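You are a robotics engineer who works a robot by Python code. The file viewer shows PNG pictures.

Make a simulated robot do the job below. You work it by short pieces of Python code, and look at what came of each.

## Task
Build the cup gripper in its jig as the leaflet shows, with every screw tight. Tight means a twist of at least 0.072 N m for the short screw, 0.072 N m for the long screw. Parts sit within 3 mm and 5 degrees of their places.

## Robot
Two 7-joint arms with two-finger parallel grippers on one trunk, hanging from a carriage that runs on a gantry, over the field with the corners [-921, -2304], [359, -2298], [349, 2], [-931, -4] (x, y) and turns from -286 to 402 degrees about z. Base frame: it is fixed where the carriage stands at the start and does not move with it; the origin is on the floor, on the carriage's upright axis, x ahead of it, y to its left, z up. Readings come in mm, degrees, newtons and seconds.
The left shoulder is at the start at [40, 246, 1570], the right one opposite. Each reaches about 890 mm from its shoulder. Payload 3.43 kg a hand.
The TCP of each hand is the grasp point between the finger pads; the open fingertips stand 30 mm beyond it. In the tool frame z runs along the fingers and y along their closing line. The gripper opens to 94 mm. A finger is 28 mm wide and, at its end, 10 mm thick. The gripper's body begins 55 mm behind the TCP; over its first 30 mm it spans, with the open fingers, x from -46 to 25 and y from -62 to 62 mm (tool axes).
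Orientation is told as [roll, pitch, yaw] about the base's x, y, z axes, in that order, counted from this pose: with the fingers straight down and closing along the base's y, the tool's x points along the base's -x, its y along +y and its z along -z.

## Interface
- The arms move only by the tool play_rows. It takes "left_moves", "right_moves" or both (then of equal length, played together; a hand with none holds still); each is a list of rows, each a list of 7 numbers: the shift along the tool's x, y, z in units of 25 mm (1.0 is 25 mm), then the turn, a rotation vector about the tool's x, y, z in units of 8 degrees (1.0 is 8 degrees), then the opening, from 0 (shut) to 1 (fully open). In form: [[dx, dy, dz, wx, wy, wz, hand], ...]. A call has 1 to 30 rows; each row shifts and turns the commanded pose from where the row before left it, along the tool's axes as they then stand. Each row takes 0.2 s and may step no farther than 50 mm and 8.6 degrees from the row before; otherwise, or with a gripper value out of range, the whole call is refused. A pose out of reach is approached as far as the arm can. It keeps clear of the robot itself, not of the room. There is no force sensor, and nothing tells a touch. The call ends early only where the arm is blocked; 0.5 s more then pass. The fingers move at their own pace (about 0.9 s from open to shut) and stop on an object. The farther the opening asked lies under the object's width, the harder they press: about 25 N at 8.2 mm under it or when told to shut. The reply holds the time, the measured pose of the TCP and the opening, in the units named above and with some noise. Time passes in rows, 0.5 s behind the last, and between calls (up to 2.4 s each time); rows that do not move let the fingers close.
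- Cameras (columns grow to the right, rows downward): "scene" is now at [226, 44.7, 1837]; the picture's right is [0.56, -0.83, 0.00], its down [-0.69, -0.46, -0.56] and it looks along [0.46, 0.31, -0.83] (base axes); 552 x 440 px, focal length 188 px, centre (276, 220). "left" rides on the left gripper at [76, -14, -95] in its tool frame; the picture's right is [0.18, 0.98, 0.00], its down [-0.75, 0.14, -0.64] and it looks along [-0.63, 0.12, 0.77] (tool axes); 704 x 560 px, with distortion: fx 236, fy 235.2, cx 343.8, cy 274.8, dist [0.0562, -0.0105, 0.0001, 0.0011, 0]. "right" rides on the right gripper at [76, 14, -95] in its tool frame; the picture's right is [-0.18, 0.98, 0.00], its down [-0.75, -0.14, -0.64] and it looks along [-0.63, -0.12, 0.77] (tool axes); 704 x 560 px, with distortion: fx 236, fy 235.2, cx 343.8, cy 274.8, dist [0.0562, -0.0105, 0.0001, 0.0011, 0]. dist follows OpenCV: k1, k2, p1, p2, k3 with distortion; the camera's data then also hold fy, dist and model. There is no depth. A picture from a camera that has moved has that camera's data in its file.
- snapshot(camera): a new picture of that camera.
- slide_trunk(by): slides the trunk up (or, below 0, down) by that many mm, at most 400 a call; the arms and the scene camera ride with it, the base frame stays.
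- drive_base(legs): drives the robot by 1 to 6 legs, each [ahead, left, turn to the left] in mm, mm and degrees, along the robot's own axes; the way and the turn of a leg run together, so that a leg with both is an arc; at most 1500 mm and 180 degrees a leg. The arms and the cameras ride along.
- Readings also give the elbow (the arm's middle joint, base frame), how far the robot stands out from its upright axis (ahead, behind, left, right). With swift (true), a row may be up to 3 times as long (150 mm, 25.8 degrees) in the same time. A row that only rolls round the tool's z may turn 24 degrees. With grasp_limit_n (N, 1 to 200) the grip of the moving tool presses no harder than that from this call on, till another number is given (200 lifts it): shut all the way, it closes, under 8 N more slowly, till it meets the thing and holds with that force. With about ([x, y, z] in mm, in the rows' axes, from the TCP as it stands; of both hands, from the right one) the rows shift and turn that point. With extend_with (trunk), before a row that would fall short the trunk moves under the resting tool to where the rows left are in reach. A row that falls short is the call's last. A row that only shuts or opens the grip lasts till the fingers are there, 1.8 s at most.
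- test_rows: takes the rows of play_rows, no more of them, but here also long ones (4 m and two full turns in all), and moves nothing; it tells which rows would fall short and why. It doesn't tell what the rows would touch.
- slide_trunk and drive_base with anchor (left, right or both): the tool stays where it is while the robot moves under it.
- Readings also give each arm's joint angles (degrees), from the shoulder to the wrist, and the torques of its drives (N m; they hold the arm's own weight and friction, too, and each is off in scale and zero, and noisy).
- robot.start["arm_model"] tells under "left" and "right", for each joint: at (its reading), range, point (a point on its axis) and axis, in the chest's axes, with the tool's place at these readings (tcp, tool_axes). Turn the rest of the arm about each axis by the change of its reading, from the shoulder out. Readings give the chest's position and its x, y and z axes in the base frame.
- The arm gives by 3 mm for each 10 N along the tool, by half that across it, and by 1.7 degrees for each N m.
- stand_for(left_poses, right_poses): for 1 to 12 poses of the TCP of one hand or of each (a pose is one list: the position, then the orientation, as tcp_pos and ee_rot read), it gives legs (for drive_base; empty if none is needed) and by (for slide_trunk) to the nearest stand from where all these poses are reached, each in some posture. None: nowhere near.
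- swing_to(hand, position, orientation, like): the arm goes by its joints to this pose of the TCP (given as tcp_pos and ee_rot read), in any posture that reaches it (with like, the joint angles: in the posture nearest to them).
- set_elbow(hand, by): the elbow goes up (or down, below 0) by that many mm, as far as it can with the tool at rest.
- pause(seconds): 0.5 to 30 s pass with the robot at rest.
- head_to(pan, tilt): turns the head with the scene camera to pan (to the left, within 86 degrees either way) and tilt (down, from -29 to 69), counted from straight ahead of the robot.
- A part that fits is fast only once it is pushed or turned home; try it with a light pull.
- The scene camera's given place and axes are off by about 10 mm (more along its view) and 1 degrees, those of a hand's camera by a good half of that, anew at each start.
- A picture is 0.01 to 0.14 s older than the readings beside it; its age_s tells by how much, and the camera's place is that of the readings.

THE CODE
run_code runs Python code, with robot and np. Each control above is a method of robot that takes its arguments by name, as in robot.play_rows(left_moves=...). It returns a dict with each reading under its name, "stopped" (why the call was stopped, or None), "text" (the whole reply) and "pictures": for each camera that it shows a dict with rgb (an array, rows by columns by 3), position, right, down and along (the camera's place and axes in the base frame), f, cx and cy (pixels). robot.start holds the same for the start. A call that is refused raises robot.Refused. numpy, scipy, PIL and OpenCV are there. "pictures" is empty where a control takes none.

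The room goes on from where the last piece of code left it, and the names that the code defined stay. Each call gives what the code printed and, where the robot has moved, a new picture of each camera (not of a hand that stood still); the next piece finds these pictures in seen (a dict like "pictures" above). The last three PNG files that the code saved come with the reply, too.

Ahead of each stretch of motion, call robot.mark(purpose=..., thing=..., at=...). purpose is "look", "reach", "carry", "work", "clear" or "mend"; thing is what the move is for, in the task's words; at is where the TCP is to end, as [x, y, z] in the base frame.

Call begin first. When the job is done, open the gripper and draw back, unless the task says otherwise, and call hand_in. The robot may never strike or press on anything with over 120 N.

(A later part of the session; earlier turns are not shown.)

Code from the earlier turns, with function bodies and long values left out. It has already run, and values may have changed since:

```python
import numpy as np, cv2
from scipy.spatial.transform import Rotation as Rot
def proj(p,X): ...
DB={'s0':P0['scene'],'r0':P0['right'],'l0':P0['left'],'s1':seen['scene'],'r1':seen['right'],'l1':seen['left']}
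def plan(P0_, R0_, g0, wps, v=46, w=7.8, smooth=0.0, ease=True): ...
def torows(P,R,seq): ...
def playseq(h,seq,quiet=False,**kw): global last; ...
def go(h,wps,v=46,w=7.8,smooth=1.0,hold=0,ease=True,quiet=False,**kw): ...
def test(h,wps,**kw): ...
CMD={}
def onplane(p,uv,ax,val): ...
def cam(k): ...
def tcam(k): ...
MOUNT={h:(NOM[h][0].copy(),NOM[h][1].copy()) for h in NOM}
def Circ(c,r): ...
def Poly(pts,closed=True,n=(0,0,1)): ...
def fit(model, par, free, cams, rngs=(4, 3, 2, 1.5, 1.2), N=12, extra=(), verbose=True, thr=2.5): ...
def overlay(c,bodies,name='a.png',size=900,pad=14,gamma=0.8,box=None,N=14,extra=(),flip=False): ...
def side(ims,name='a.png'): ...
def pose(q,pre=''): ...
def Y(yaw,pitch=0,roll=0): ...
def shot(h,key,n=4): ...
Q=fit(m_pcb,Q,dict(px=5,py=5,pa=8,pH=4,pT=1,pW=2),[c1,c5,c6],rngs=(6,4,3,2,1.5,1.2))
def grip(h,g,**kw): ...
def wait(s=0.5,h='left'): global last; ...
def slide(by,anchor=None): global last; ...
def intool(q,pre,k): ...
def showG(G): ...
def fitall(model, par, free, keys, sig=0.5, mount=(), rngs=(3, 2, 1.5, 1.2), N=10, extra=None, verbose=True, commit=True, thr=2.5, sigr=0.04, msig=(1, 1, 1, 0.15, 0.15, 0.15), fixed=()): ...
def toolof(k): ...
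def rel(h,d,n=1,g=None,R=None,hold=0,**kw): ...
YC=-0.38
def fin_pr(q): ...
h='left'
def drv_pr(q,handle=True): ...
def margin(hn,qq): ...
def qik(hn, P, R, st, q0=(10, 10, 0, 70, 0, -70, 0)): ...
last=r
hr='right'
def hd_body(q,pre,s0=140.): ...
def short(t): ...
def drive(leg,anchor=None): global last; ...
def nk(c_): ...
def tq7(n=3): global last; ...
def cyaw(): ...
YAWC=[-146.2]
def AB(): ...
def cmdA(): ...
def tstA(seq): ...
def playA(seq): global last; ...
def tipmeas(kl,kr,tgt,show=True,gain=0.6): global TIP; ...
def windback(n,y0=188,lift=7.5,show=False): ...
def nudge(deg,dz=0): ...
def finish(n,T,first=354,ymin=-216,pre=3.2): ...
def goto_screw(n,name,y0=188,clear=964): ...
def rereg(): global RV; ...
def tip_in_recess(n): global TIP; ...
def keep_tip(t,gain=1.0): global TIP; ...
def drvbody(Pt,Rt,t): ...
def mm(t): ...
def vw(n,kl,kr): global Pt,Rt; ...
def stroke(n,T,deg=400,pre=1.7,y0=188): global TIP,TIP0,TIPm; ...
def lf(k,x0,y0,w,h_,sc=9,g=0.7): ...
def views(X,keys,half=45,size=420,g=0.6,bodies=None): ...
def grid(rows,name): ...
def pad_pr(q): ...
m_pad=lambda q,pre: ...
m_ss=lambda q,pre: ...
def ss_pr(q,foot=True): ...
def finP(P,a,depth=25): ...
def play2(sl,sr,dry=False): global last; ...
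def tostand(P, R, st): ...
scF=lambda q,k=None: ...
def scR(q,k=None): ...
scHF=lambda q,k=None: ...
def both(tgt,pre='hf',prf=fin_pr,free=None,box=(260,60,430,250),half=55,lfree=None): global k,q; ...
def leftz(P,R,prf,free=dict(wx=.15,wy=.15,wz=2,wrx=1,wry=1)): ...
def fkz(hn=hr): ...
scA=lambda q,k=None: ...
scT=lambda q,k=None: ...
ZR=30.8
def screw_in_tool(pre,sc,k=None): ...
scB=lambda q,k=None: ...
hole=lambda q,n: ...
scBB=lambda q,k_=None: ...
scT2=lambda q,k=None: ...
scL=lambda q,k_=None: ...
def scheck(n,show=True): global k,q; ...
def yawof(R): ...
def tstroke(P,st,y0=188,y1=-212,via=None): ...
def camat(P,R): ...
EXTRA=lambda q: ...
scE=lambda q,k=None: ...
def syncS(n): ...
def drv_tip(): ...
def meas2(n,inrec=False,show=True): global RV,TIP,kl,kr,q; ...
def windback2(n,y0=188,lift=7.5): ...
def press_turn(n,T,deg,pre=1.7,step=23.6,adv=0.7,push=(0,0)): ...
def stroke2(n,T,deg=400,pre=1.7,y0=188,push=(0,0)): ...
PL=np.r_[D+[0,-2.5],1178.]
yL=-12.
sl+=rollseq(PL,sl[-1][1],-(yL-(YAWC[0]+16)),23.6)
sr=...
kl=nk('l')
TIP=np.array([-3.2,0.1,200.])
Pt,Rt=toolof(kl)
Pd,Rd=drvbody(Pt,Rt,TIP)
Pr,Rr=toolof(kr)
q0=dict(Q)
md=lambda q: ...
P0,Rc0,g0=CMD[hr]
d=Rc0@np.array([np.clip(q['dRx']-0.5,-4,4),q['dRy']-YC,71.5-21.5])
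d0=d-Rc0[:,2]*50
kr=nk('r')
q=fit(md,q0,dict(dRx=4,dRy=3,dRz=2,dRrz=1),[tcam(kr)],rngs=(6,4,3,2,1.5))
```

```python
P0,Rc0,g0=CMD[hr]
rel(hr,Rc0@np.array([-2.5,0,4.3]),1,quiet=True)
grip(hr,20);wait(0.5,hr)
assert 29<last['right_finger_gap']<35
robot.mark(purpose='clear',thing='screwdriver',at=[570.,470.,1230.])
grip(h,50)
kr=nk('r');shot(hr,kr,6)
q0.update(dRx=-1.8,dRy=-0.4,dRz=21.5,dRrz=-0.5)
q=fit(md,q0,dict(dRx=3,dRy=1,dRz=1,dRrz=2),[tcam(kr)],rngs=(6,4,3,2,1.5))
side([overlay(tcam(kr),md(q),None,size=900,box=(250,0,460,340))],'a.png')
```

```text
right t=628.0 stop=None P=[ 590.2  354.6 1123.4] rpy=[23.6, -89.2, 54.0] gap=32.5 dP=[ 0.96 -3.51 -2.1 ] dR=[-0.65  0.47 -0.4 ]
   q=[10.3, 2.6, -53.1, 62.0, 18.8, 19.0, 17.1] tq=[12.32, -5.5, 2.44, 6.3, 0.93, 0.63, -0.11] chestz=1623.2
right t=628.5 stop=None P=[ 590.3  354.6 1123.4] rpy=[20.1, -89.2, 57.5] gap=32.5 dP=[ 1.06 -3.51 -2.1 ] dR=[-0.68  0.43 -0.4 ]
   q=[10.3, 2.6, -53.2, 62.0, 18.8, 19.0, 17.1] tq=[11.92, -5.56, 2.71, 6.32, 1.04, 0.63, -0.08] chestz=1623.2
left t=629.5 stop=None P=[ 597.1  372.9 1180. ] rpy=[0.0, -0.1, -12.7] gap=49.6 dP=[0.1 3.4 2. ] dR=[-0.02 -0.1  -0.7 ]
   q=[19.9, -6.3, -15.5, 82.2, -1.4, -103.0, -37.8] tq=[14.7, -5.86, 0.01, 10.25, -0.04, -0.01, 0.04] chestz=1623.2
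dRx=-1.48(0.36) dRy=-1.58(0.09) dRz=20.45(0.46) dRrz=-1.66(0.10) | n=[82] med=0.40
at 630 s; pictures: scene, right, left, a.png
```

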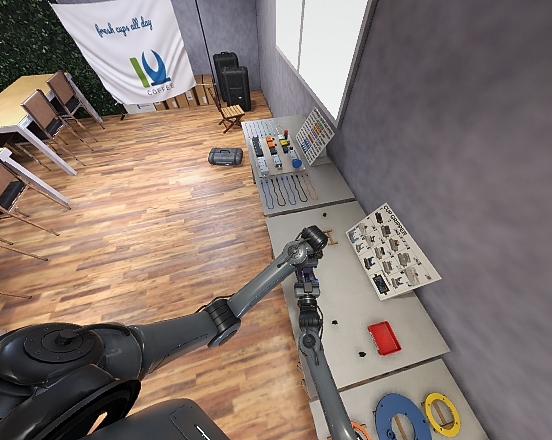

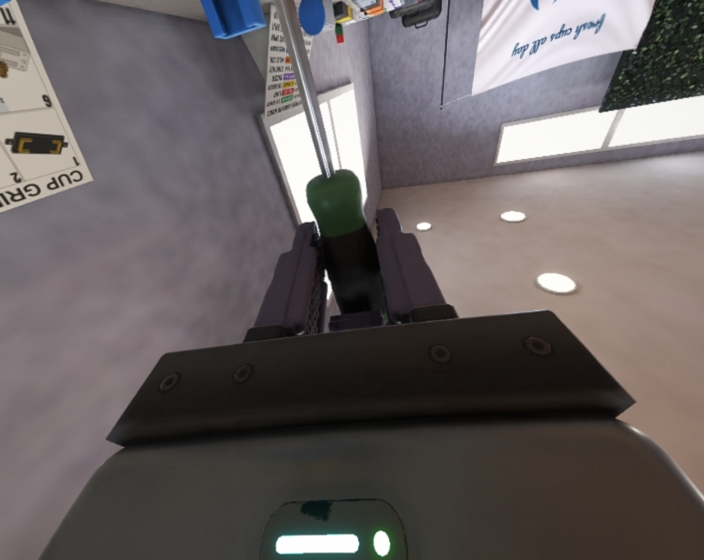

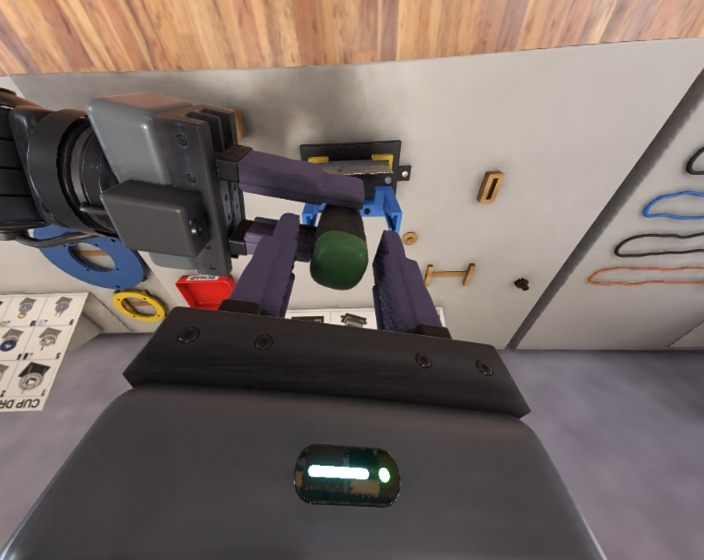

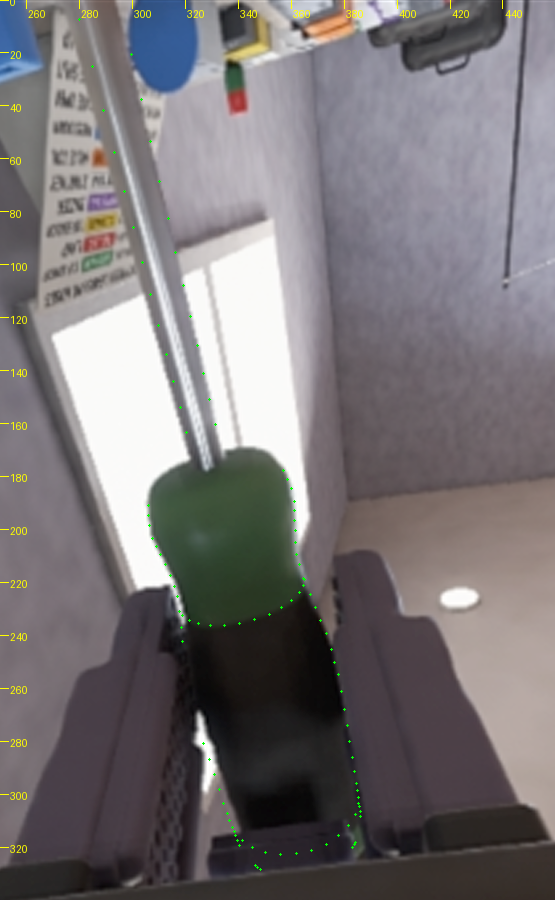

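```python
Q.update({k_:q[k_] for k_ in q if k_.startswith('dR')});Q['dRry']=0.
ST4=(336,0,1558,57)
mpl,mrl=MOUNT['left']
def camatl(P,R):
    c=dict(cam('l205'));c['position']=np.array(P,float)+R@mpl;C=R@mrl;c['right'],c['down'],c['along']=C[:,0],C[:,1],C[:,2];return c
for P,yw,pt in [((520,500,1110),-10,-45),((520,510,1120),0,-45),((510,500,1130),5,-50),((520,520,1130),-5,-40)]:
    R=Y(yw,pt);qq,e=qik(h,P,R,ST4,q0=(20,-5,-15,80,0,-70,-35));c=camatl(P,R)
    print(P,yw,pt,'m %.0f e %.0f'%(margin(h,qq),e),qq.round(),c['position'].round(),[proj(c,X)[0].round().tolist() for X in [(648,332,1025),(647,432,1025),(647,382,935)]],np.linalg.norm(c['position']-[647,382,1025]).round())
Pl,Rl=tostand((520,510,1120),Y(0,-45),ST4)
Pd_,Rd_=np.array([873.9,289.7,883.7]),Y(91.5,-3)
Ph,Rh=tostand(Pd_+[0,0,45],Rd_,ST4);print(Pl,Ph)
PL,RL,_=CMD[h];P0,Rc0,g0=CMD[hr];dirh=Rc0[:,2]
sl=plan(PL,RL,50,[(PL+[0,0,46],RL,50,25),(PL+[0,35,52],Y(-13,-10),50),(Pl,Rl,50,30)],smooth=0.4)
sr=[(P0,Rc0,g0)]*3+plan(P0,Rc0,g0,[(P0-dirh*85+[0,0,5],Y(78,-86),g0,35),(np.array([700,175,1105.]),Y(78,-50),g0),(Ph+[-20,0,45],Y(78,-10),g0),(Ph,Rh,g0,30)],smooth=0.6)
play2(sl,sr,dry=True)
tp=lambda P,R:P+R@hd_body(Q,'dR')[0]
print([tp(s_[0],s_[1]).round().tolist() for s_ in sr])
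Pm,Rm=tostand(Pd_,Rd_,ST4);print(short(robot.test_rows(right_moves=torows(P0,Rc0,sr+[(Pm,Rm,g0)]))['text']))
```

```text
(520, 500, 1110) -10 -45 m 40 e 0 [ 37.  42. -57.  89. -44.  -6.  42.] [ 394.  511. 1123.] [[209.0, 192.0], [296.0, 203.0], [264.0, 122.0]] 300.0
(520, 510, 1120) 0 -45 m 35 e 0 [ 24.  36. -38.  92. -49. -19.  41.] [ 395.  499. 1133.] [[160.0, 164.0], [265.0, 184.0], [229.0, 92.0]] 298.0
(510, 500, 1130) 5 -50 m 39 e 0 [ 14.  34. -28.  99. -45. -22.  38.] [ 385.  478. 1132.] [[152.0, 134.0], [265.0, 162.0], [223.0, 55.0]] 299.0
(520, 520, 1130) -5 -40 m 1 e 11 [ 23. -22.  41.  82. -83. -82. -13.] [ 396.  519. 1154.] [[176.0, 179.0], [269.0, 193.0], [238.0, 115.0]] 314.0
[ 578.02  394.86 1187.9 ] [869.54  96.88 996.6 ]
18 left hand would fall short: row 6, 7, 8, 9 (row 6: the arm would meet the robot's body; short by 5.0 mm and 4.0 degrees; another posture of the arm reaches the last pose; with extend_with the robot looks for a place from which the rows are in reach)
[[599.0, 377.0, 987.0], [599.0, 377.0, 987.0], [599.0, 377.0, 987.0], [595.0, 358.0, 988.0], [587.0, 321.0, 989.0], [585.0, 285.0, 990.0], [604.0, 243.0, 985.0], [627.0, 204.0, 982.0], [651.0, 164.0, 982.0], [675.0, 126.0, 983.0], [699.0, 91.0, 985.0], [725.0, 62.0, 985.0], [751.0, 34.0, 986.0], [778.0, 8.0, 989.0], [805.0, -16.0, 993.0], [828.0, -33.0, 993.0], [840.0, -37.0, 977.0], [846.0, -38.0, 969.0]]
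ok
at 630 s; pictures: scene
```

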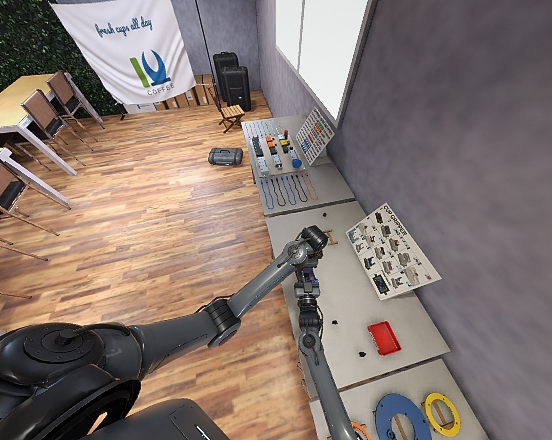

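```python
for P,yw,pt in [((540,560,1130),0,-40),((530,570,1120),5,-45),((550,570,1120),-5,-40),((530,560,1130),15,-35),((540,580,1120),10,-45),((545,560,1140),10,-30)]:
    R=Y(yw,pt);c=camatl(P,R);Pl,Rl=tostand(P,R,ST4)
    sl=plan(PL,RL,50,[(PL+[0,0,46],RL,50,25),(PL+[5,40,52],Y(-12,-10),50),(Pl,Rl,50,30)],smooth=0.4)
    print(P,yw,pt,Pl.round(),[proj(c,X)[0].round().tolist() for X in [(648,332,1025),(647,432,1025),(647,382,935)]],np.linalg.norm(c['position']-[647,382,1025]).round());play2(sl,sr,dry=True)
```

```text
(540, 560, 1130) 0 -40 [ 609.  439. 1198.] [[90.0, 144.0], [209.0, 168.0], [174.0, 75.0]] 313.0
18 left hand would fall short: row 6, 7, 8 (row 6: the arm would meet the robot's body; short by 11.0 mm and 8.0 degrees; another posture of the arm reaches the last pose; with extend_with the robot looks for a place from which the rows are in reach)
(530, 570, 1120) 5 -45 [ 602.  451. 1188.] [[40.0, 123.0], [181.0, 157.0], [134.0, 44.0]] 312.0
18 left hand would fall short: row 6, 7, 8, 9 (row 6: the arm would meet the robot's body; short by 12.0 mm and 7.0 degrees; another posture of the arm reaches the last pose; with extend_with the robot looks for a place from which the rows are in reach)
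(550, 570, 1120) -5 -40 [ 621.  446. 1188.] [[97.0, 161.0], [207.0, 178.0], [174.0, 89.0]] 314.0
18 left hand would fall short: row 6, 7, 8, 9 (row 6: the arm would meet the robot's body; short by 7.0 mm and 3.0 degrees; another posture of the arm reaches the last pose; with extend_with the robot looks for a place from which the rows are in reach)
(530, 560, 1130) 15 -35 [ 600.  441. 1198.] [[-5.0, 99.0], [167.0, 156.0], [127.0, 47.0]] 302.0
18 left hand would fall short: row 5, 6, 7, 8 (row 5: the arm would meet the robot's body; short by 6.0 mm and 4.0 degrees; another posture of the arm reaches the last pose; with extend_with the robot looks for a place from which the rows are in reach)
(540, 580, 1120) 10 -45 [ 614.  458. 1188.] [[-42.0, 83.0], [140.0, 134.0], [82.0, -2.0]] 302.0
18 left hand would fall short: row 6, 7, 8, 9 (row 6: the arm would meet the robot's body; short by 14.0 mm and 8.0 degrees; another posture of the arm reaches the last pose; with extend_with the robot looks for a place from which the rows are in reach)
(545, 560, 1140) 10 -30 [ 614.  437. 1208.] [[37.0, 118.0], [185.0, 163.0], [154.0, 72.0]] 306.0
18 left hand would fall short: row 6, 7 (row 6: the arm would meet the robot's body; short by 13.0 mm and 8.0 degrees; another posture of the arm reaches the last pose; with extend_with the robot looks for a place from which the rows are in reach)
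at 630 s; pictures: scene
```

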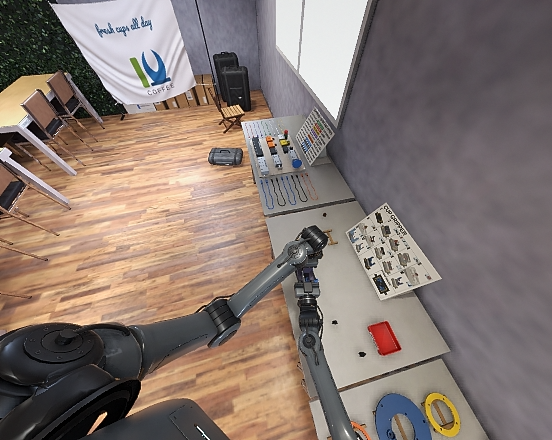

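```python
for P,yw,pt in [((535,560,1135),5,-18),((530,560,1135),10,-10),((525,560,1130),10,0),((540,570,1140),0,-20)]:
    R=Y(yw,pt);c=camatl(P,R);Pl,Rl=tostand(P,R,ST4)
    sl=plan(PL,RL,50,[(PL+[0,0,46],RL,50,25),(PL+[5,40,50],Y(-12,pt*0.4),50),(Pl,Rl,50,30)],smooth=0.4)
    print(P,yw,pt,Pl.round(),[proj(c,X)[0].round().tolist() for X in [(648,332,1025),(647,432,1025),(647,382,935)]],np.linalg.norm(c['position']-[647,382,1025]).round());play2(sl,sr,dry=True)
```

```text
(535, 560, 1135) 5 -18 [ 604.  440. 1203.] [[86.0, 191.0], [203.0, 217.0], [184.0, 153.0]] 322.0
18 every row is in reach
(530, 560, 1135) 10 -10 [ 600.  441. 1203.] [[66.0, 196.0], [190.0, 229.0], [177.0, 170.0]] 321.0
18 every row is in reach
(525, 560, 1130) 10 0 [ 595.  442. 1198.] [[64.0, 229.0], [185.0, 260.0], [178.0, 207.0]] 322.0
18 every row is in reach
(540, 570, 1140) 0 -20 [ 612.  448. 1208.] [[99.0, 194.0], [206.0, 213.0], [188.0, 152.0]] 331.0
18 every row is in reach
at 630 s; pictures: scene
```

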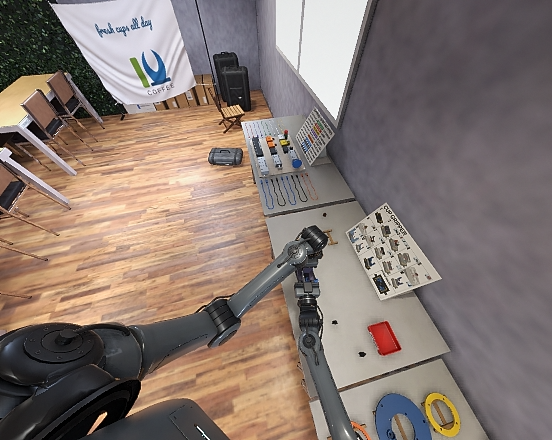

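```python
Pl,Rl=tostand((535,560,1135),Y(5,-18),ST4)
sl=plan(PL,RL,50,[(PL+[0,0,48],RL,50,25),(PL+[5,40,52],Y(-12,-7),50),(Pl,Rl,50,25)],smooth=0.4);print([(s_[0]-PL).round().tolist() for s_ in sl])
robot.mark(purpose='carry',thing='screwdriver',at=[float(x) for x in Pd_])
play2(sl,sr)
drive([79.5,-8.0,13.75])
slide(ST4[2]-last['chest position'][2])
kr=nk('r');shot(hr,kr,6)
q0=dict(Q)
q=fit(md,q0,dict(dRx=2,dRy=1,dRz=1,dRrz=1.5,dRry=1),[tcam(kr)],rngs=(4,3,2,1.5))
side([overlay(tcam(kr),md(q),None,size=900,box=(250,0,460,340))],'a.png')
```

```text
[[0.0, 0.0, 11.0], [0.0, 0.0, 33.0], [2.0, 14.0, 49.0], [5.0, 45.0, 47.0], [7.0, 62.0, 32.0], [7.0, 70.0, 25.0]]
18 every row is in reach
left t=634.3 stop=None P=[ 606.6  443.6 1203.2] rpy=[0.0, -17.8, -9.2] gap=49.6 dP=[2.14 3.73 0.3 ] dR=[ 0.03  0.2  -0.47]
   q=[22.8, -12.7, -1.2, 81.6, 31.5, -93.5, -78.8] tq=[15.56, -6.02, -1.46, 10.06, -0.54, 0.02, 0.01] chestz=1623.4
right t=634.3 stop=None P=[868.7  92.7 997.1] rpy=[0.0, -2.5, 77.5] gap=32.5 dP=[-0.84 -4.18  0.5 ] dR=[-0.49  0.11 -0.27]
   q=[40.1, 21.6, -46.8, 36.2, -54.8, -35.6, 39.3] tq=[20.27, 5.61, 3.72, 3.96, 0.13, -0.04, -0.06] chestz=1623.4
chest estimates [array([335.8,   0.2]), array([335.19,   0.03]), array([335.08,   0.14])]
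left t=635.8 stop=None P=[ 534.7  563.7 1202.7] rpy=[0.0, -18.0, 4.6] gap=49.6 dP=[ 0.06  3.62 -0.2 ] dR=[ 0.    0.   -0.38]
   q=[22.8, -12.7, -1.2, 81.6, 31.5, -93.5, -78.8] tq=[15.26, -5.04, -1.84, 10.47, -0.44, 0.13, 0.04] chestz=1623.8
right t=635.8 stop=None P=[873.4 286.7 996.4] rpy=[0.1, -2.6, 91.3] gap=32.5 dP=[-0.06 -2.98 -0.2 ] dR=[-0.4   0.09 -0.18]
   q=[40.1, 21.7, -46.8, 36.2, -54.7, -35.5, 39.2] tq=[20.72, 4.8, 3.88, 3.46, 0.03, -0.04, -0.13] chestz=1623.8
heading 56.98213735951034 [array([ 335.47,    0.14, 1625.9 ]), np.float64(56.98213735951034)] None
left t=637.2 stop=None P=[ 534.8  564.3 1136.1] rpy=[0.0, -18.0, 4.6] gap=49.6 dP=[ 0.16  4.22 -1.  ] dR=[ 0.    0.   -0.38]
   q=[22.7, -12.9, -0.9, 81.4, 31.5, -93.1, -79.0] tq=[14.81, -6.15, -1.56, 10.06, -0.55, 0.21, 0.01] chestz=1559.5
right t=637.2 stop=None P=[872.7 288.  930.4] rpy=[0.1, -2.6, 91.3] gap=32.5 dP=[-0.76 -1.68 -0.4 ] dR=[-0.4   0.09 -0.18]
   q=[40.4, 21.2, -47.1, 35.0, -54.2, -35.0, 38.6] tq=[20.34, 4.98, 3.54, 3.47, 0.11, 0.01, -0.13] chestz=1559.5
[-711.0, 70.0] [334.3, 0.5, 1559.5] []
dRx=-3.26(0.44) dRy=-1.13(0.07) dRz=22.50(0.58) dRrz=-2.26(0.09) dRry=-2.33(0.50) | n=[104] med=0.48
at 637 s; pictures: scene, right, left, a.png
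```

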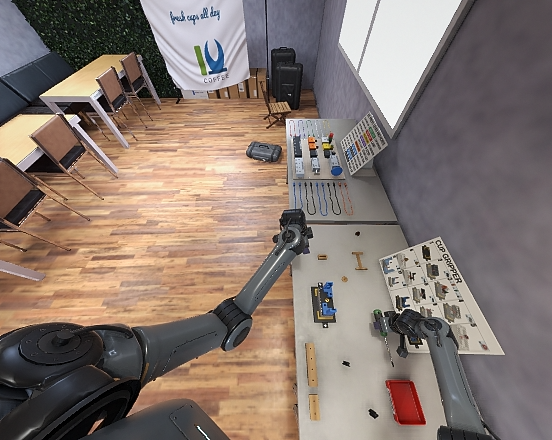

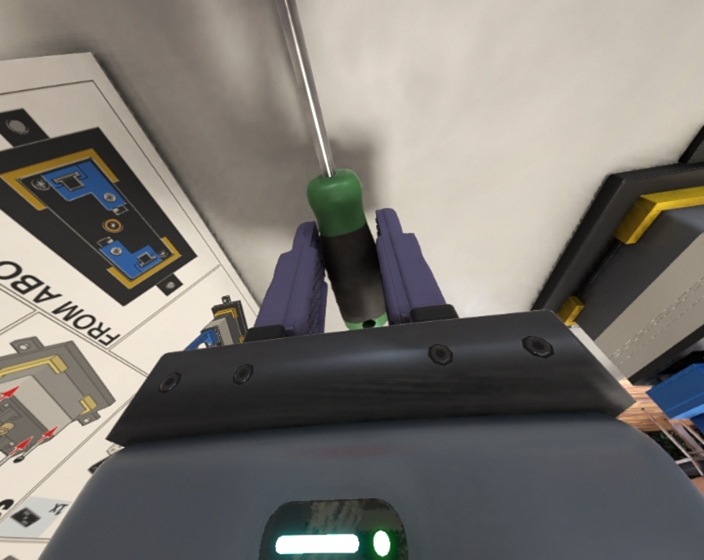

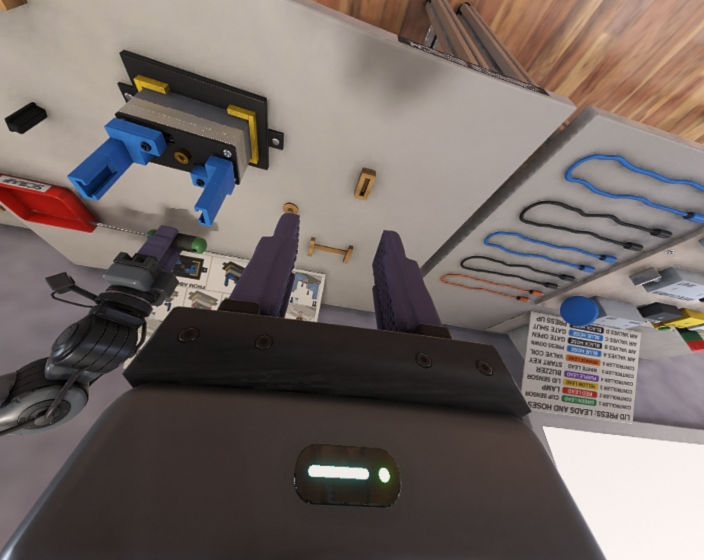

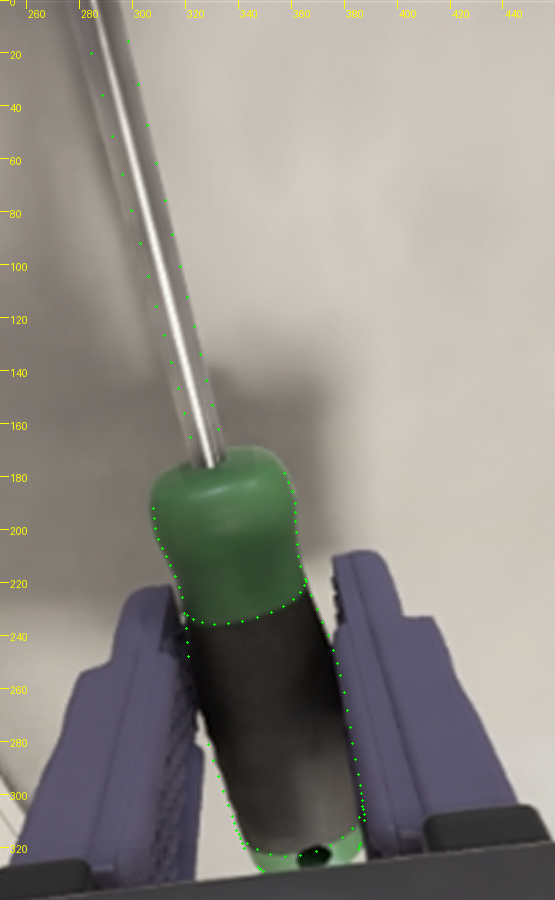

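```python
P0,Rc0,g0=CMD[hr];Pc=np.array([875.0,291.5,884.6])
go(hr,[(Pc+[0,0,10],Rc0,g0,25),(Pc,Rc0,g0,6)],hold=1)
kr=nk('r');shot(hr,kr,6);q0=dict(q)
q=fit(md,q0,dict(dRx=2,dRy=1,dRz=1,dRrz=1.5,dRry=1),[tcam(kr)],rngs=(4,3,2,1.5))
side([overlay(tcam(kr),md(q),None,size=700,box=(250,0,460,340)),overlay(tcam('r5'),md(q),None,size=700,box=(250,0,460,340))],'a.png');print(DB['r5']['meas'][0],DB['r5']['gap'],DB['r4']['meas'][0])
```

```text
right t=638.5 stop=None P=[875.9 287.9 885. ] rpy=[0.1, -2.6, 91.3] gap=32.5 dP=[ 0.9 -3.6  0.4] dR=[-0.4   0.09 -0.18]
   q=[44.0, 9.8, -30.9, 7.7, -35.9, -36.0, 7.6] tq=[20.94, 3.58, 0.98, 3.91, 0.03, 0.06, -0.08] chestz=1558.8
dRx=-3.50(0.45) dRy=-0.94(0.08) dRz=22.73(0.52) dRrz=-2.33(0.08) dRry=-2.38(0.41) | n=[101] med=0.41
[864.9 291.1 944.8] 33.0 [874.5 289.5 884.2]
at 639 s; pictures: scene, right, a.png
```

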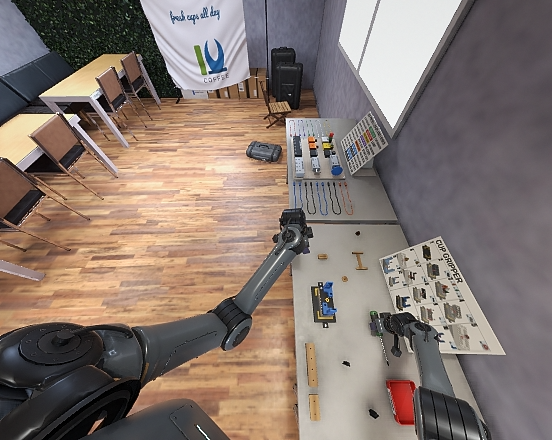

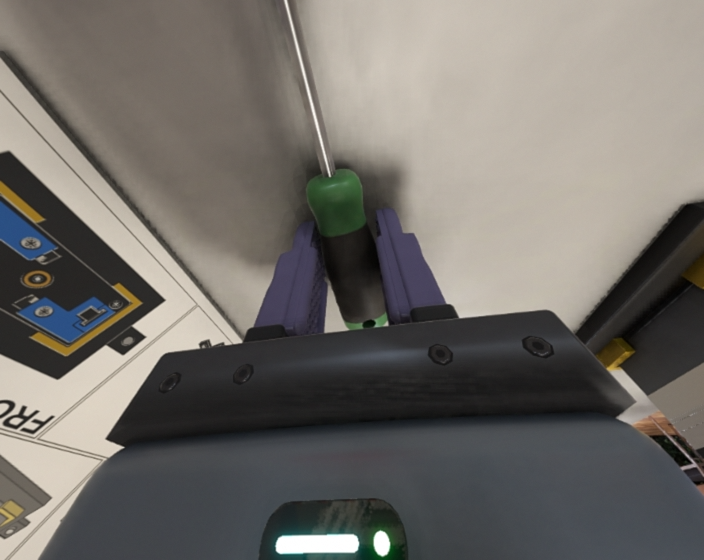

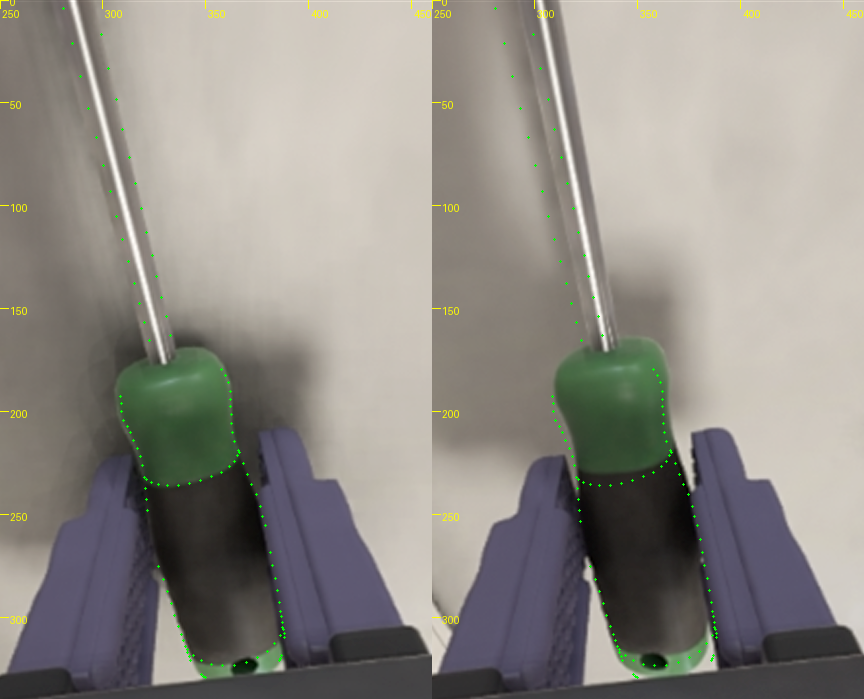

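```python
rel(hr,(0,0,-0.6),1,quiet=True)
robot.mark(purpose='clear',thing='screwdriver',at=[float(x) for x in Pc+[0,0,60]])
grip(hr,48)
k1=nk('r');shot(hr,k1,3);k2=nk('r');shot(hr,k2,3)
q1=fit(md,q,dict(dRx=2,dRy=4,dRz=1,dRrz=2,dRry=1),[tcam(k2)],rngs=(8,6,4,3,2,1.5))
side([overlay(tcam(k1),md(q1),None,size=700,box=(250,0,460,340)),overlay(tcam(k2),md(q1),None,size=700,box=(250,0,460,340))],'a.png')
```

```text
right t=639.9 stop=None P=[875.4 285.9 884.9] rpy=[0.1, -2.6, 91.3] gap=48.4 dP=[ 0.4 -5.6  0.9] dR=[-0.4   0.09 -0.18]
   q=[42.8, 10.0, -27.8, 9.2, -34.2, -38.0, 4.9] tq=[20.92, 3.29, 1.21, 3.85, -0.01, -0.05, -0.1] chestz=1559.6
dRx=-3.71(0.40) dRy=-0.03(0.07) dRz=24.72(0.48) dRrz=-2.68(0.07) dRry=-2.52(0.41) | n=[106] med=0.36
at 640 s; pictures: scene, right, a.png
```

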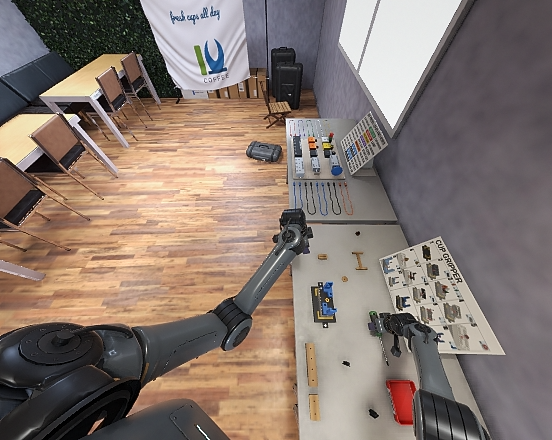

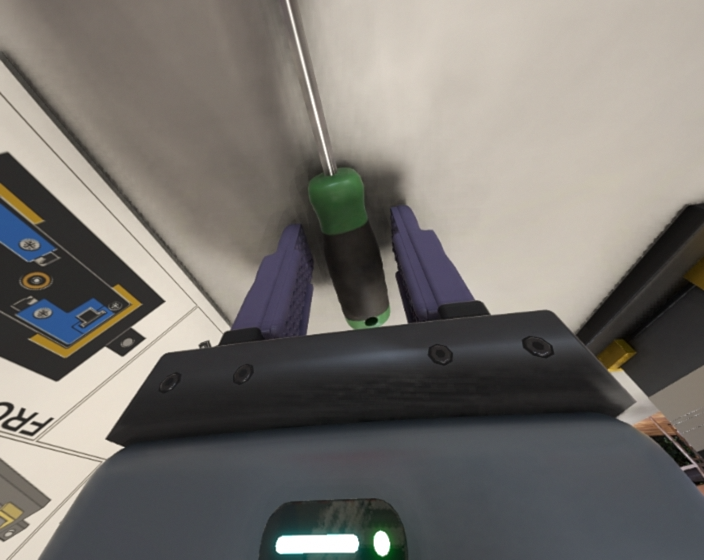

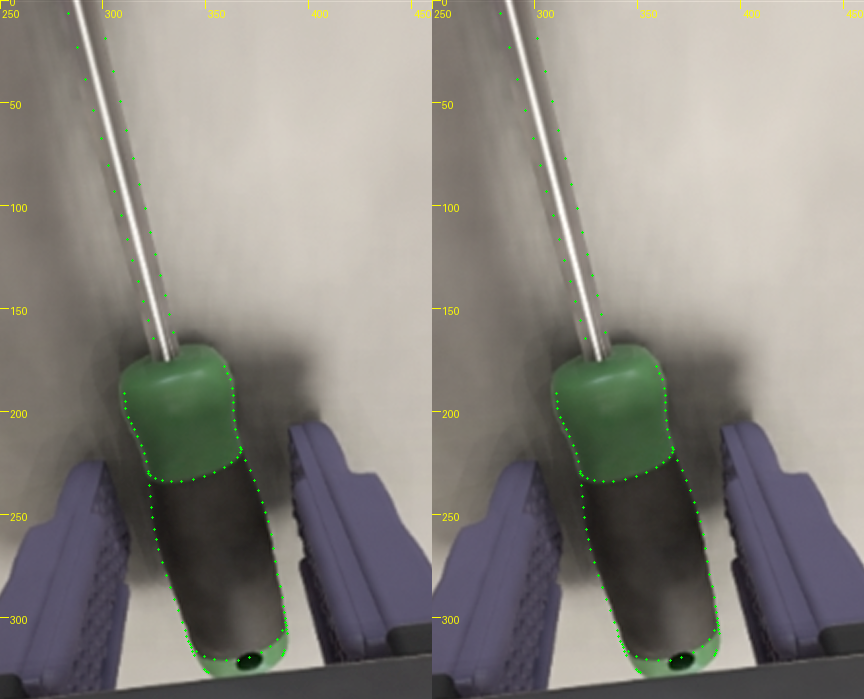

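```python
ims=[]
for kk,ini in [('r3',dict(dRx=0,dRy=0,dRz=70)),('r4',dict(dRx=0,dRy=0,dRz=21.5)),('r5',dict(dRx=0,dRy=0,dRz=21.5)),(k2,{})]:
    qq=dict(q1);qq.update(ini)
    if kk!=k2: qq.update(dRry=-0.7,dRrz=0)
    if kk=='r3':
        Pt,Rt=toolof(kk);P4,R4=toolof('r4');s140=P4+R4@[0.5,-0.5,21.5];v=Rt.T@(s140-Pt);qq.update(dRx=v[0],dRy=v[1],dRz=v[2],dRry=-3)
    qq=fit(md,qq,dict(dRx=2,dRy=4,dRz=1,dRrz=2),[tcam(kk)],rngs=(8,6,4,3,2,1.5),verbose=False)
    P,R=hd_body(qq,'dR');c=tcam(kk);uv=proj(c,P+R[:,2]*188+[0,0,-13])[0]
    ms=[([Circ((0,0,190),15.5)],P,R)]
    pts=[]
    for a in range(-60,61,15):
        ez=-np.array([0,0,1.]);ez=ez-R[:,2]*(ez@R[:,2]);ez/=np.linalg.norm(ez);ey=np.cross(R[:,2],ez)
        pts.append(([Circ((0,0,0),0.25 if a else 0.6)],P+R[:,2]*192+15*(np.cos(np.radians(a))*ez+np.sin(np.radians(a))*ey),np.eye(3)))
    ims.append(overlay(c,pts+md(qq),None,size=480,box=(uv[0]-35,uv[1]-35,uv[0]+35,uv[1]+25),gamma=0.7))
side(ims,'a.png')
```

```text
at 640 s; pictures: a.png
```

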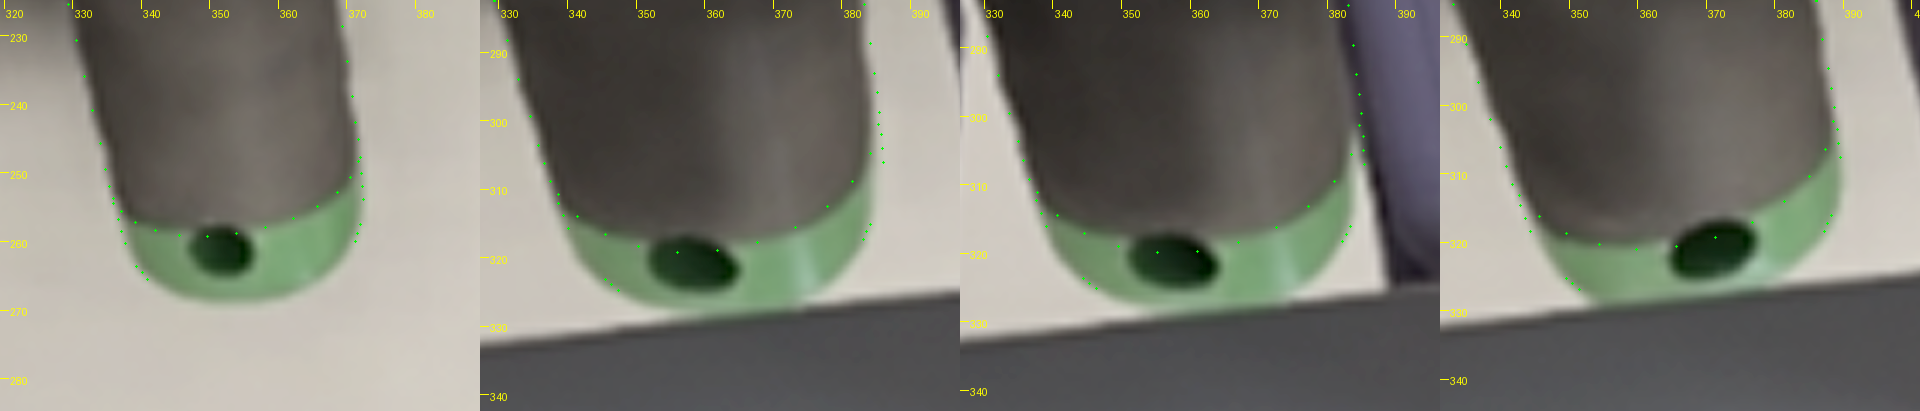

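```python
Q['fzs']=47.
def slot_pr(q):
    yc=(q['fy0']+q['fy1'])/2;n=q['fsn']/2;z=q['fzs'];x1=q['fx1']
    return fin_pr(q)+[Poly([(x1+0.02,yc-n,z),(x1+0.02,yc+n,z)],False,None),Poly([(x1+0.02,yc-n,z),(x1+0.02,yc-n,q['fH'])],False,None),Poly([(x1+0.02,yc+n,z),(x1+0.02,yc+n,q['fH'])],False,None)]
c=cam('r102');qq=dict(Q);qq.update(FBx=663.35,FBy=403.52,FBz=940.5,FBa=-89.74,FBrx=-2.46,FBry=-2.05)
P,R=pose(qq,'FB')
for uv in [(243.5,259.5),(257.5,257.5)]:
    X=onplane(dict(c,position=R.T@(c['position']-P),right=R.T@c['right'],down=R.T@c['down'],along=R.T@c['along']),uv,0,Q['fx1']);print(X)
c=cam('r64');qq=dict(Q);P,R=pose(qq,'fA')
for uv in [(336.8,228.5),(358,224.5)]:
    X=onplane(dict(c,position=R.T@(c['position']-P),right=R.T@c['right'],down=R.T@c['down'],along=R.T@c['along']),uv,0,Q['fx1']);print(X)
for n,P,yw in [('u2',(779,11,918),25.6),('u1',(709,154,918),158.3),('u1',(709,154,918),-21.7),('B',(647,427,1105),178.5),('B',(647,427,1057),178.5),('A',(648,336,1105),178.2),('A',(648,336,1057),178.2),('A',(648,336,1105),-1.8),('B',(647,427,1105),-1.5)]:
    qq,e=qik(hr,P,Y(yw),(335.5,0,1559,57),q0=(20,-5,-20,60,-20,-85,np.clip(90-yw,-150,150)));print(n,P,yw,'m %.0f e %.0f'%(margin(hr,qq),e),qq.round())
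# sizes of the pads from the near pictures of the right camera
q=fitall(lambda q,k=None:m_pad(q,'u1'),Q,dict(u1x=1,u1y=1,u1a=3,uH=1.5,ut=.5,ud=.7,uw=1,un=1),['r64','r72','r73','r63','l125','l110'],sig=1.0,commit=False,rngs=(3,2,1.5,1.2,1.0))
grid([views((708,155,875),['r64','r72','r73','r63'],half=40,size=400,bodies=lambda k:m_pad(q,'u1'))],'a.png')
```

```text
[-22.05  -8.67  45.42]
[-22.05 -21.36  46.04]
[-22.05  -9.15  46.51]
[-22.05 -21.61  46.17]
u2 (779, 11, 918) 25.6 m 36 e 0 [-23.  13.  15.  93. -48. -66.  68.]
u1 (709, 154, 918) 158.3 m 39 e 0 [ -8.  16. -11.  87. -45. -71. -44.]
u1 (709, 154, 918) -21.7 m 38 e 0 [ -8.  15. -10.  87. -44. -71. 133.]
B (647, 427, 1105) 178.5 m 14 e 0 [  24.   -9.  -28.   73.   21. -100. -114.]
B (647, 427, 1057) 178.5 m 15 e 0 [ 30.  -8. -16.  58. -52. -89. -51.]
A (648, 336, 1105) 178.2 m 9 e 0 [  12.    0.  -30.   95.   23. -106. -114.]
A (648, 336, 1057) 178.2 m 17 e 0 [  10.   -1.  -30.   88.   27.  -98. -119.]
A (648, 336, 1105) -1.8 m 9 e 0 [  12.    0.  -30.   95.   23. -106.   66.]
B (647, 427, 1105) -1.5 m 14 e 0 [  24.   -9.  -28.   73.   21. -100.   66.]
u1x=707.41(0.43) u1y=148.76(0.39) u1a=69.19(0.18) uH=46.93(0.13) ut=3.29(0.06) ud=12.11(0.06) uw=18.50(0.08) un=12.16(0.11)
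   r64 [-1.05 -0.32 -1.26 -0.01  0.01 -0.01] n 89 med 0.17
   r72 [ 0.51 -1.04 -0.44  0.    0.01 -0.  ] n 79 med 0.29
   r73 [ 0.71 -0.75 -0.33  0.01  0.01 -0.  ] n 70 med 0.24
   r63 [-1.46  0.59  0.68 -0.    0.02 -0.  ] n 86 med 0.16
   l125 [ 0.49  0.24 -0.53 -0.01  0.01  0.  ] n 86 med 0.15
   l110 [ 0.85  0.67 -0.3   0.02 -0.01  0.  ] n 86 med 0.25
at 640 s; pictures: a.png
```

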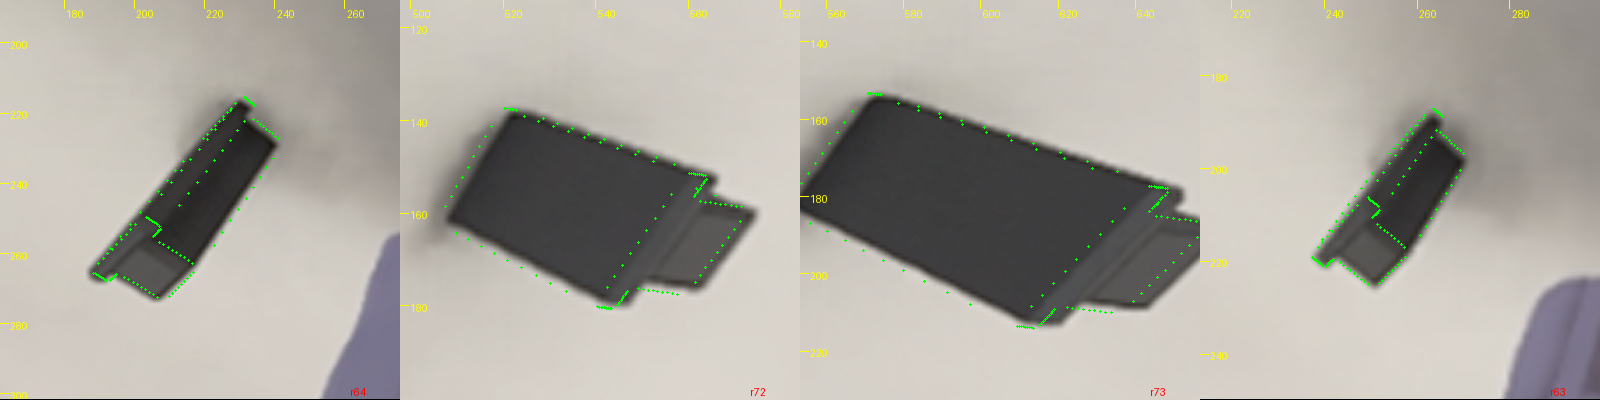

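```python
Q.update(u1x=707.4,u1y=148.9,u1a=68.5,uH=48.,ut=3.1,ud=12.,uw=17.8,un=11.0,fzs=46.1)
def padP(pre,yaw,dep=7.5):
    P,R=pose(Q,pre);Rg=Y(yaw);return P+R@[6,0,Q['uH']-dep+ZR]-Rg@[0,YC,0],Rg
Pg,Rg=padP('u2',Q['u2a']-90);bias=np.array([2.8,3.6,-0.3])
Rcg=Rot.from_rotvec(np.radians([0.3,-0.13,0.55])).as_matrix()@Rg
P0,Rc0,g0=CMD[hr]
robot.mark(purpose='reach',thing='first pad',at=[float(x) for x in Pg])
wps=[(P0+[0,0,42],Rc0,g0,22),(P0+[-20,-40,75],Y(83,-1),42),(Pg+bias+[8,40,60],Y(32),32),(Pg+bias+[0,0,24],Rcg,30,30)]
t=test(hr,wps);assert 'every row' in t['text']
go(hr,wps,hold=1,smooth=0.5)
k=nk('r');shot(hr,k,8)
q=fitall(lambda q,k=None:m_pad(q,'u2'),Q,dict(u2x=2,u2y=2,u2a=3,uH=.7,ut=.3,ud=.4,uw=.5,un=.5),[k],sig=0.4,sigr=0.08,rngs=(5,4,3,2,1.5,1.2))
Pt,Rt=toolof(k);G=intool(q,'u2',k);showG(G);print('grip point in tool',G[0]+G[1]@[6,0,q['uH']])
side(views(pose(q,'u2')[0]+[0,0,25],[k],half=40,size=800,bodies=lambda k_:m_pad(q,'u2')),'a.png')
```

```text
13 rows: every row is in reach
right t=643.0 stop=None P=[780.1  13.8 945.5] rpy=[0.1, 0.1, 25.7] gap=30.4 dP=[-2.02 -1.61  2.3 ] dR=[-0.25  0.26 -0.4 ]
   q=[-20.4, 37.1, -4.8, 97.3, -61.1, -52.2, 106.2] tq=[3.73, 12.4, 4.51, 4.9, -0.02, -0.06, -0.12] chestz=1559.0
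u2x=782.37(0.46) u2y=4.99(0.46) u2a=114.90(0.51) uH=48.29(0.43) ut=1.99(0.24) ud=13.93(0.25) uw=17.59(0.26) un=10.71(0.28)
   r133 [-0.01  0.04 -0.12  0.04  0.    0.  ] n 75 med 0.12
in tool [ 1.75 -8.36 96.95] [-0.14  0.16 89.03]
grip point in tool [ 1.77 -2.22 48.68]
at 643 s; pictures: scene, right, a.png
```

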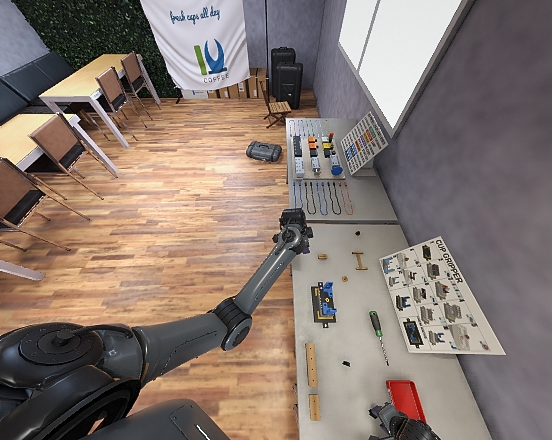

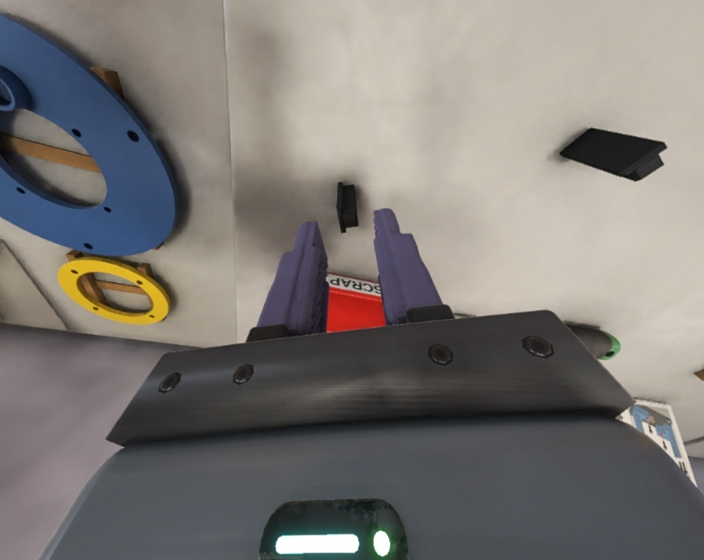

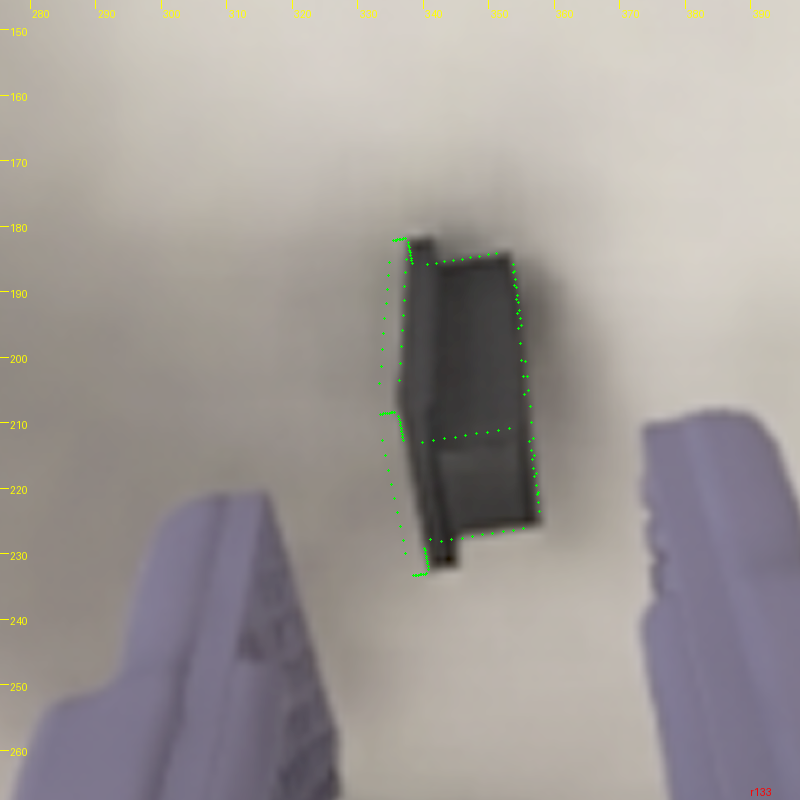

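```python
q0=dict(q);q0.update(ut=3.1,ud=12.,u2x=q['u2x']+2*np.cos(np.radians(115)),u2y=q['u2y']+2*np.sin(np.radians(115)))
q=fitall(lambda q,k=None:m_pad(q,'u2'),q0,dict(u2x=2,u2y=2,u2a=3,uH=.7,ut=.3,ud=.4,uw=.5,un=.5),[k],sig=0.4,sigr=0.08,rngs=(1.5,1.2,1.0))
Pt,Rt=toolof(k);G=intool(q,'u2',k);showG(G);gp=G[0]+G[1]@[q['ud']/2,0,q['uH']];print('grip point in tool',gp)
side(views(pose(q,'u2')[0]+[0,0,25],[k],half=30,size=800,bodies=lambda k_:m_pad(q,'u2')),'a.png')
```

```text
u2x=781.62(0.46) u2y=6.67(0.41) u2a=114.69(0.50) uH=48.09(0.45) ut=3.24(0.13) ud=12.14(0.13) uw=17.46(0.27) un=10.78(0.28)
   r133 [-0.    0.01  0.01  0.02  0.01  0.  ] n 83 med 0.09
in tool [ 1.66 -6.47 97.09] [-0.16  0.15 88.82]
grip point in tool [ 1.67 -0.27 49.01]
at 643 s; pictures: a.png
```

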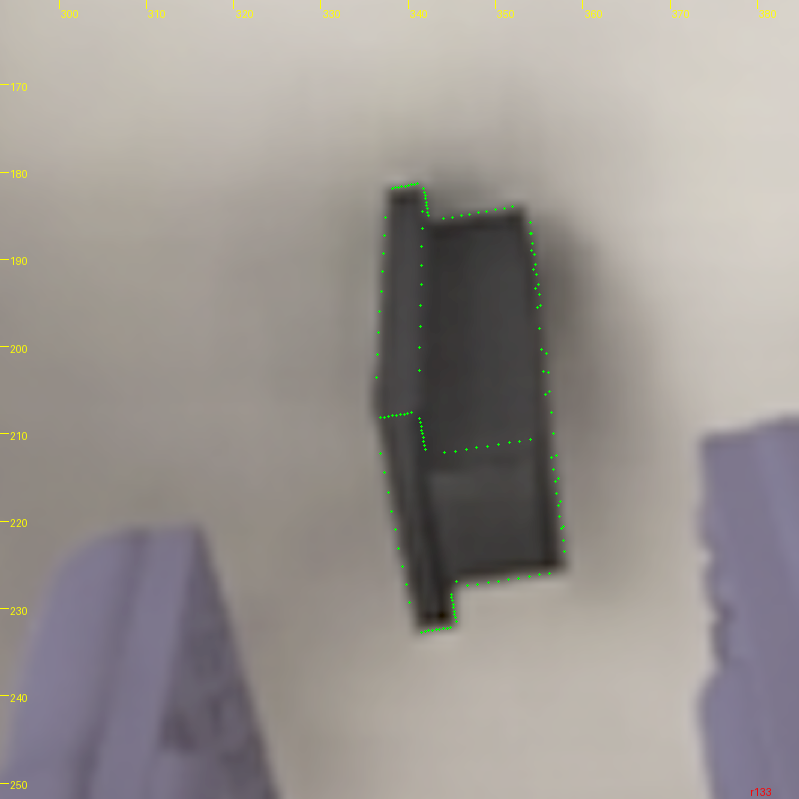

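```python
Q.update({k_:q[k_] for k_ in ['u2x','u2y','u2a']});Q.update(uH=48.1,ut=3.15,ud=12.05,uw=17.5,un=10.7)
def pad_in_tool(pre,show=True):
    global k,q,G,gp,Pt,Rt
    k=nk('r');shot(hr,k,8)
    q=fitall(lambda q,k=None:m_pad(q,pre),Q,{pre+'x':2,pre+'y':2,pre+'a':2},[k],sig=0.4,sigr=0.08,rngs=(2.5,2,1.5,1.2,1.0),verbose=0)
    Pt,Rt=toolof(k);G=intool(q,pre,k);showG(G);gp=G[0]+G[1]@[q['ud']/2,0,q['uH']];print('grip point in tool',gp)
    if show: side(views(pose(q,pre)[0]+[0,0,25],[k],half=30,size=700,bodies=lambda k_:m_pad(q,pre)),'a.png')
def pad_down(pre,yaw_off):
    Rg=Y(Q[pre+'a']+yaw_off);Rfix=Rot.from_rotvec(0.9*Rot.from_matrix(Rg@Rt.T).as_rotvec()).as_matrix()@CMD[hr][1]
    d=Rt@(gp-[0,YC,ZR-7.5]);P0=CMD[hr][0]
    playseq(hr,[(P0+d*[0.8,0.8,0.45],Rfix,26),(P0+d*[1,1,0.82],Rfix,22),(P0+d,Rfix,21),(P0+d,Rfix,21)],quiet=True)
pad_down('u2',-90)
pad_in_tool('u2')
```

```text
in tool [ 0.93 -5.91 72.51] [ 0.28 -0.13 89.4 ]
grip point in tool [ 0.63  0.   24.4 ]
at 644 s; pictures: scene, right, a.png
```

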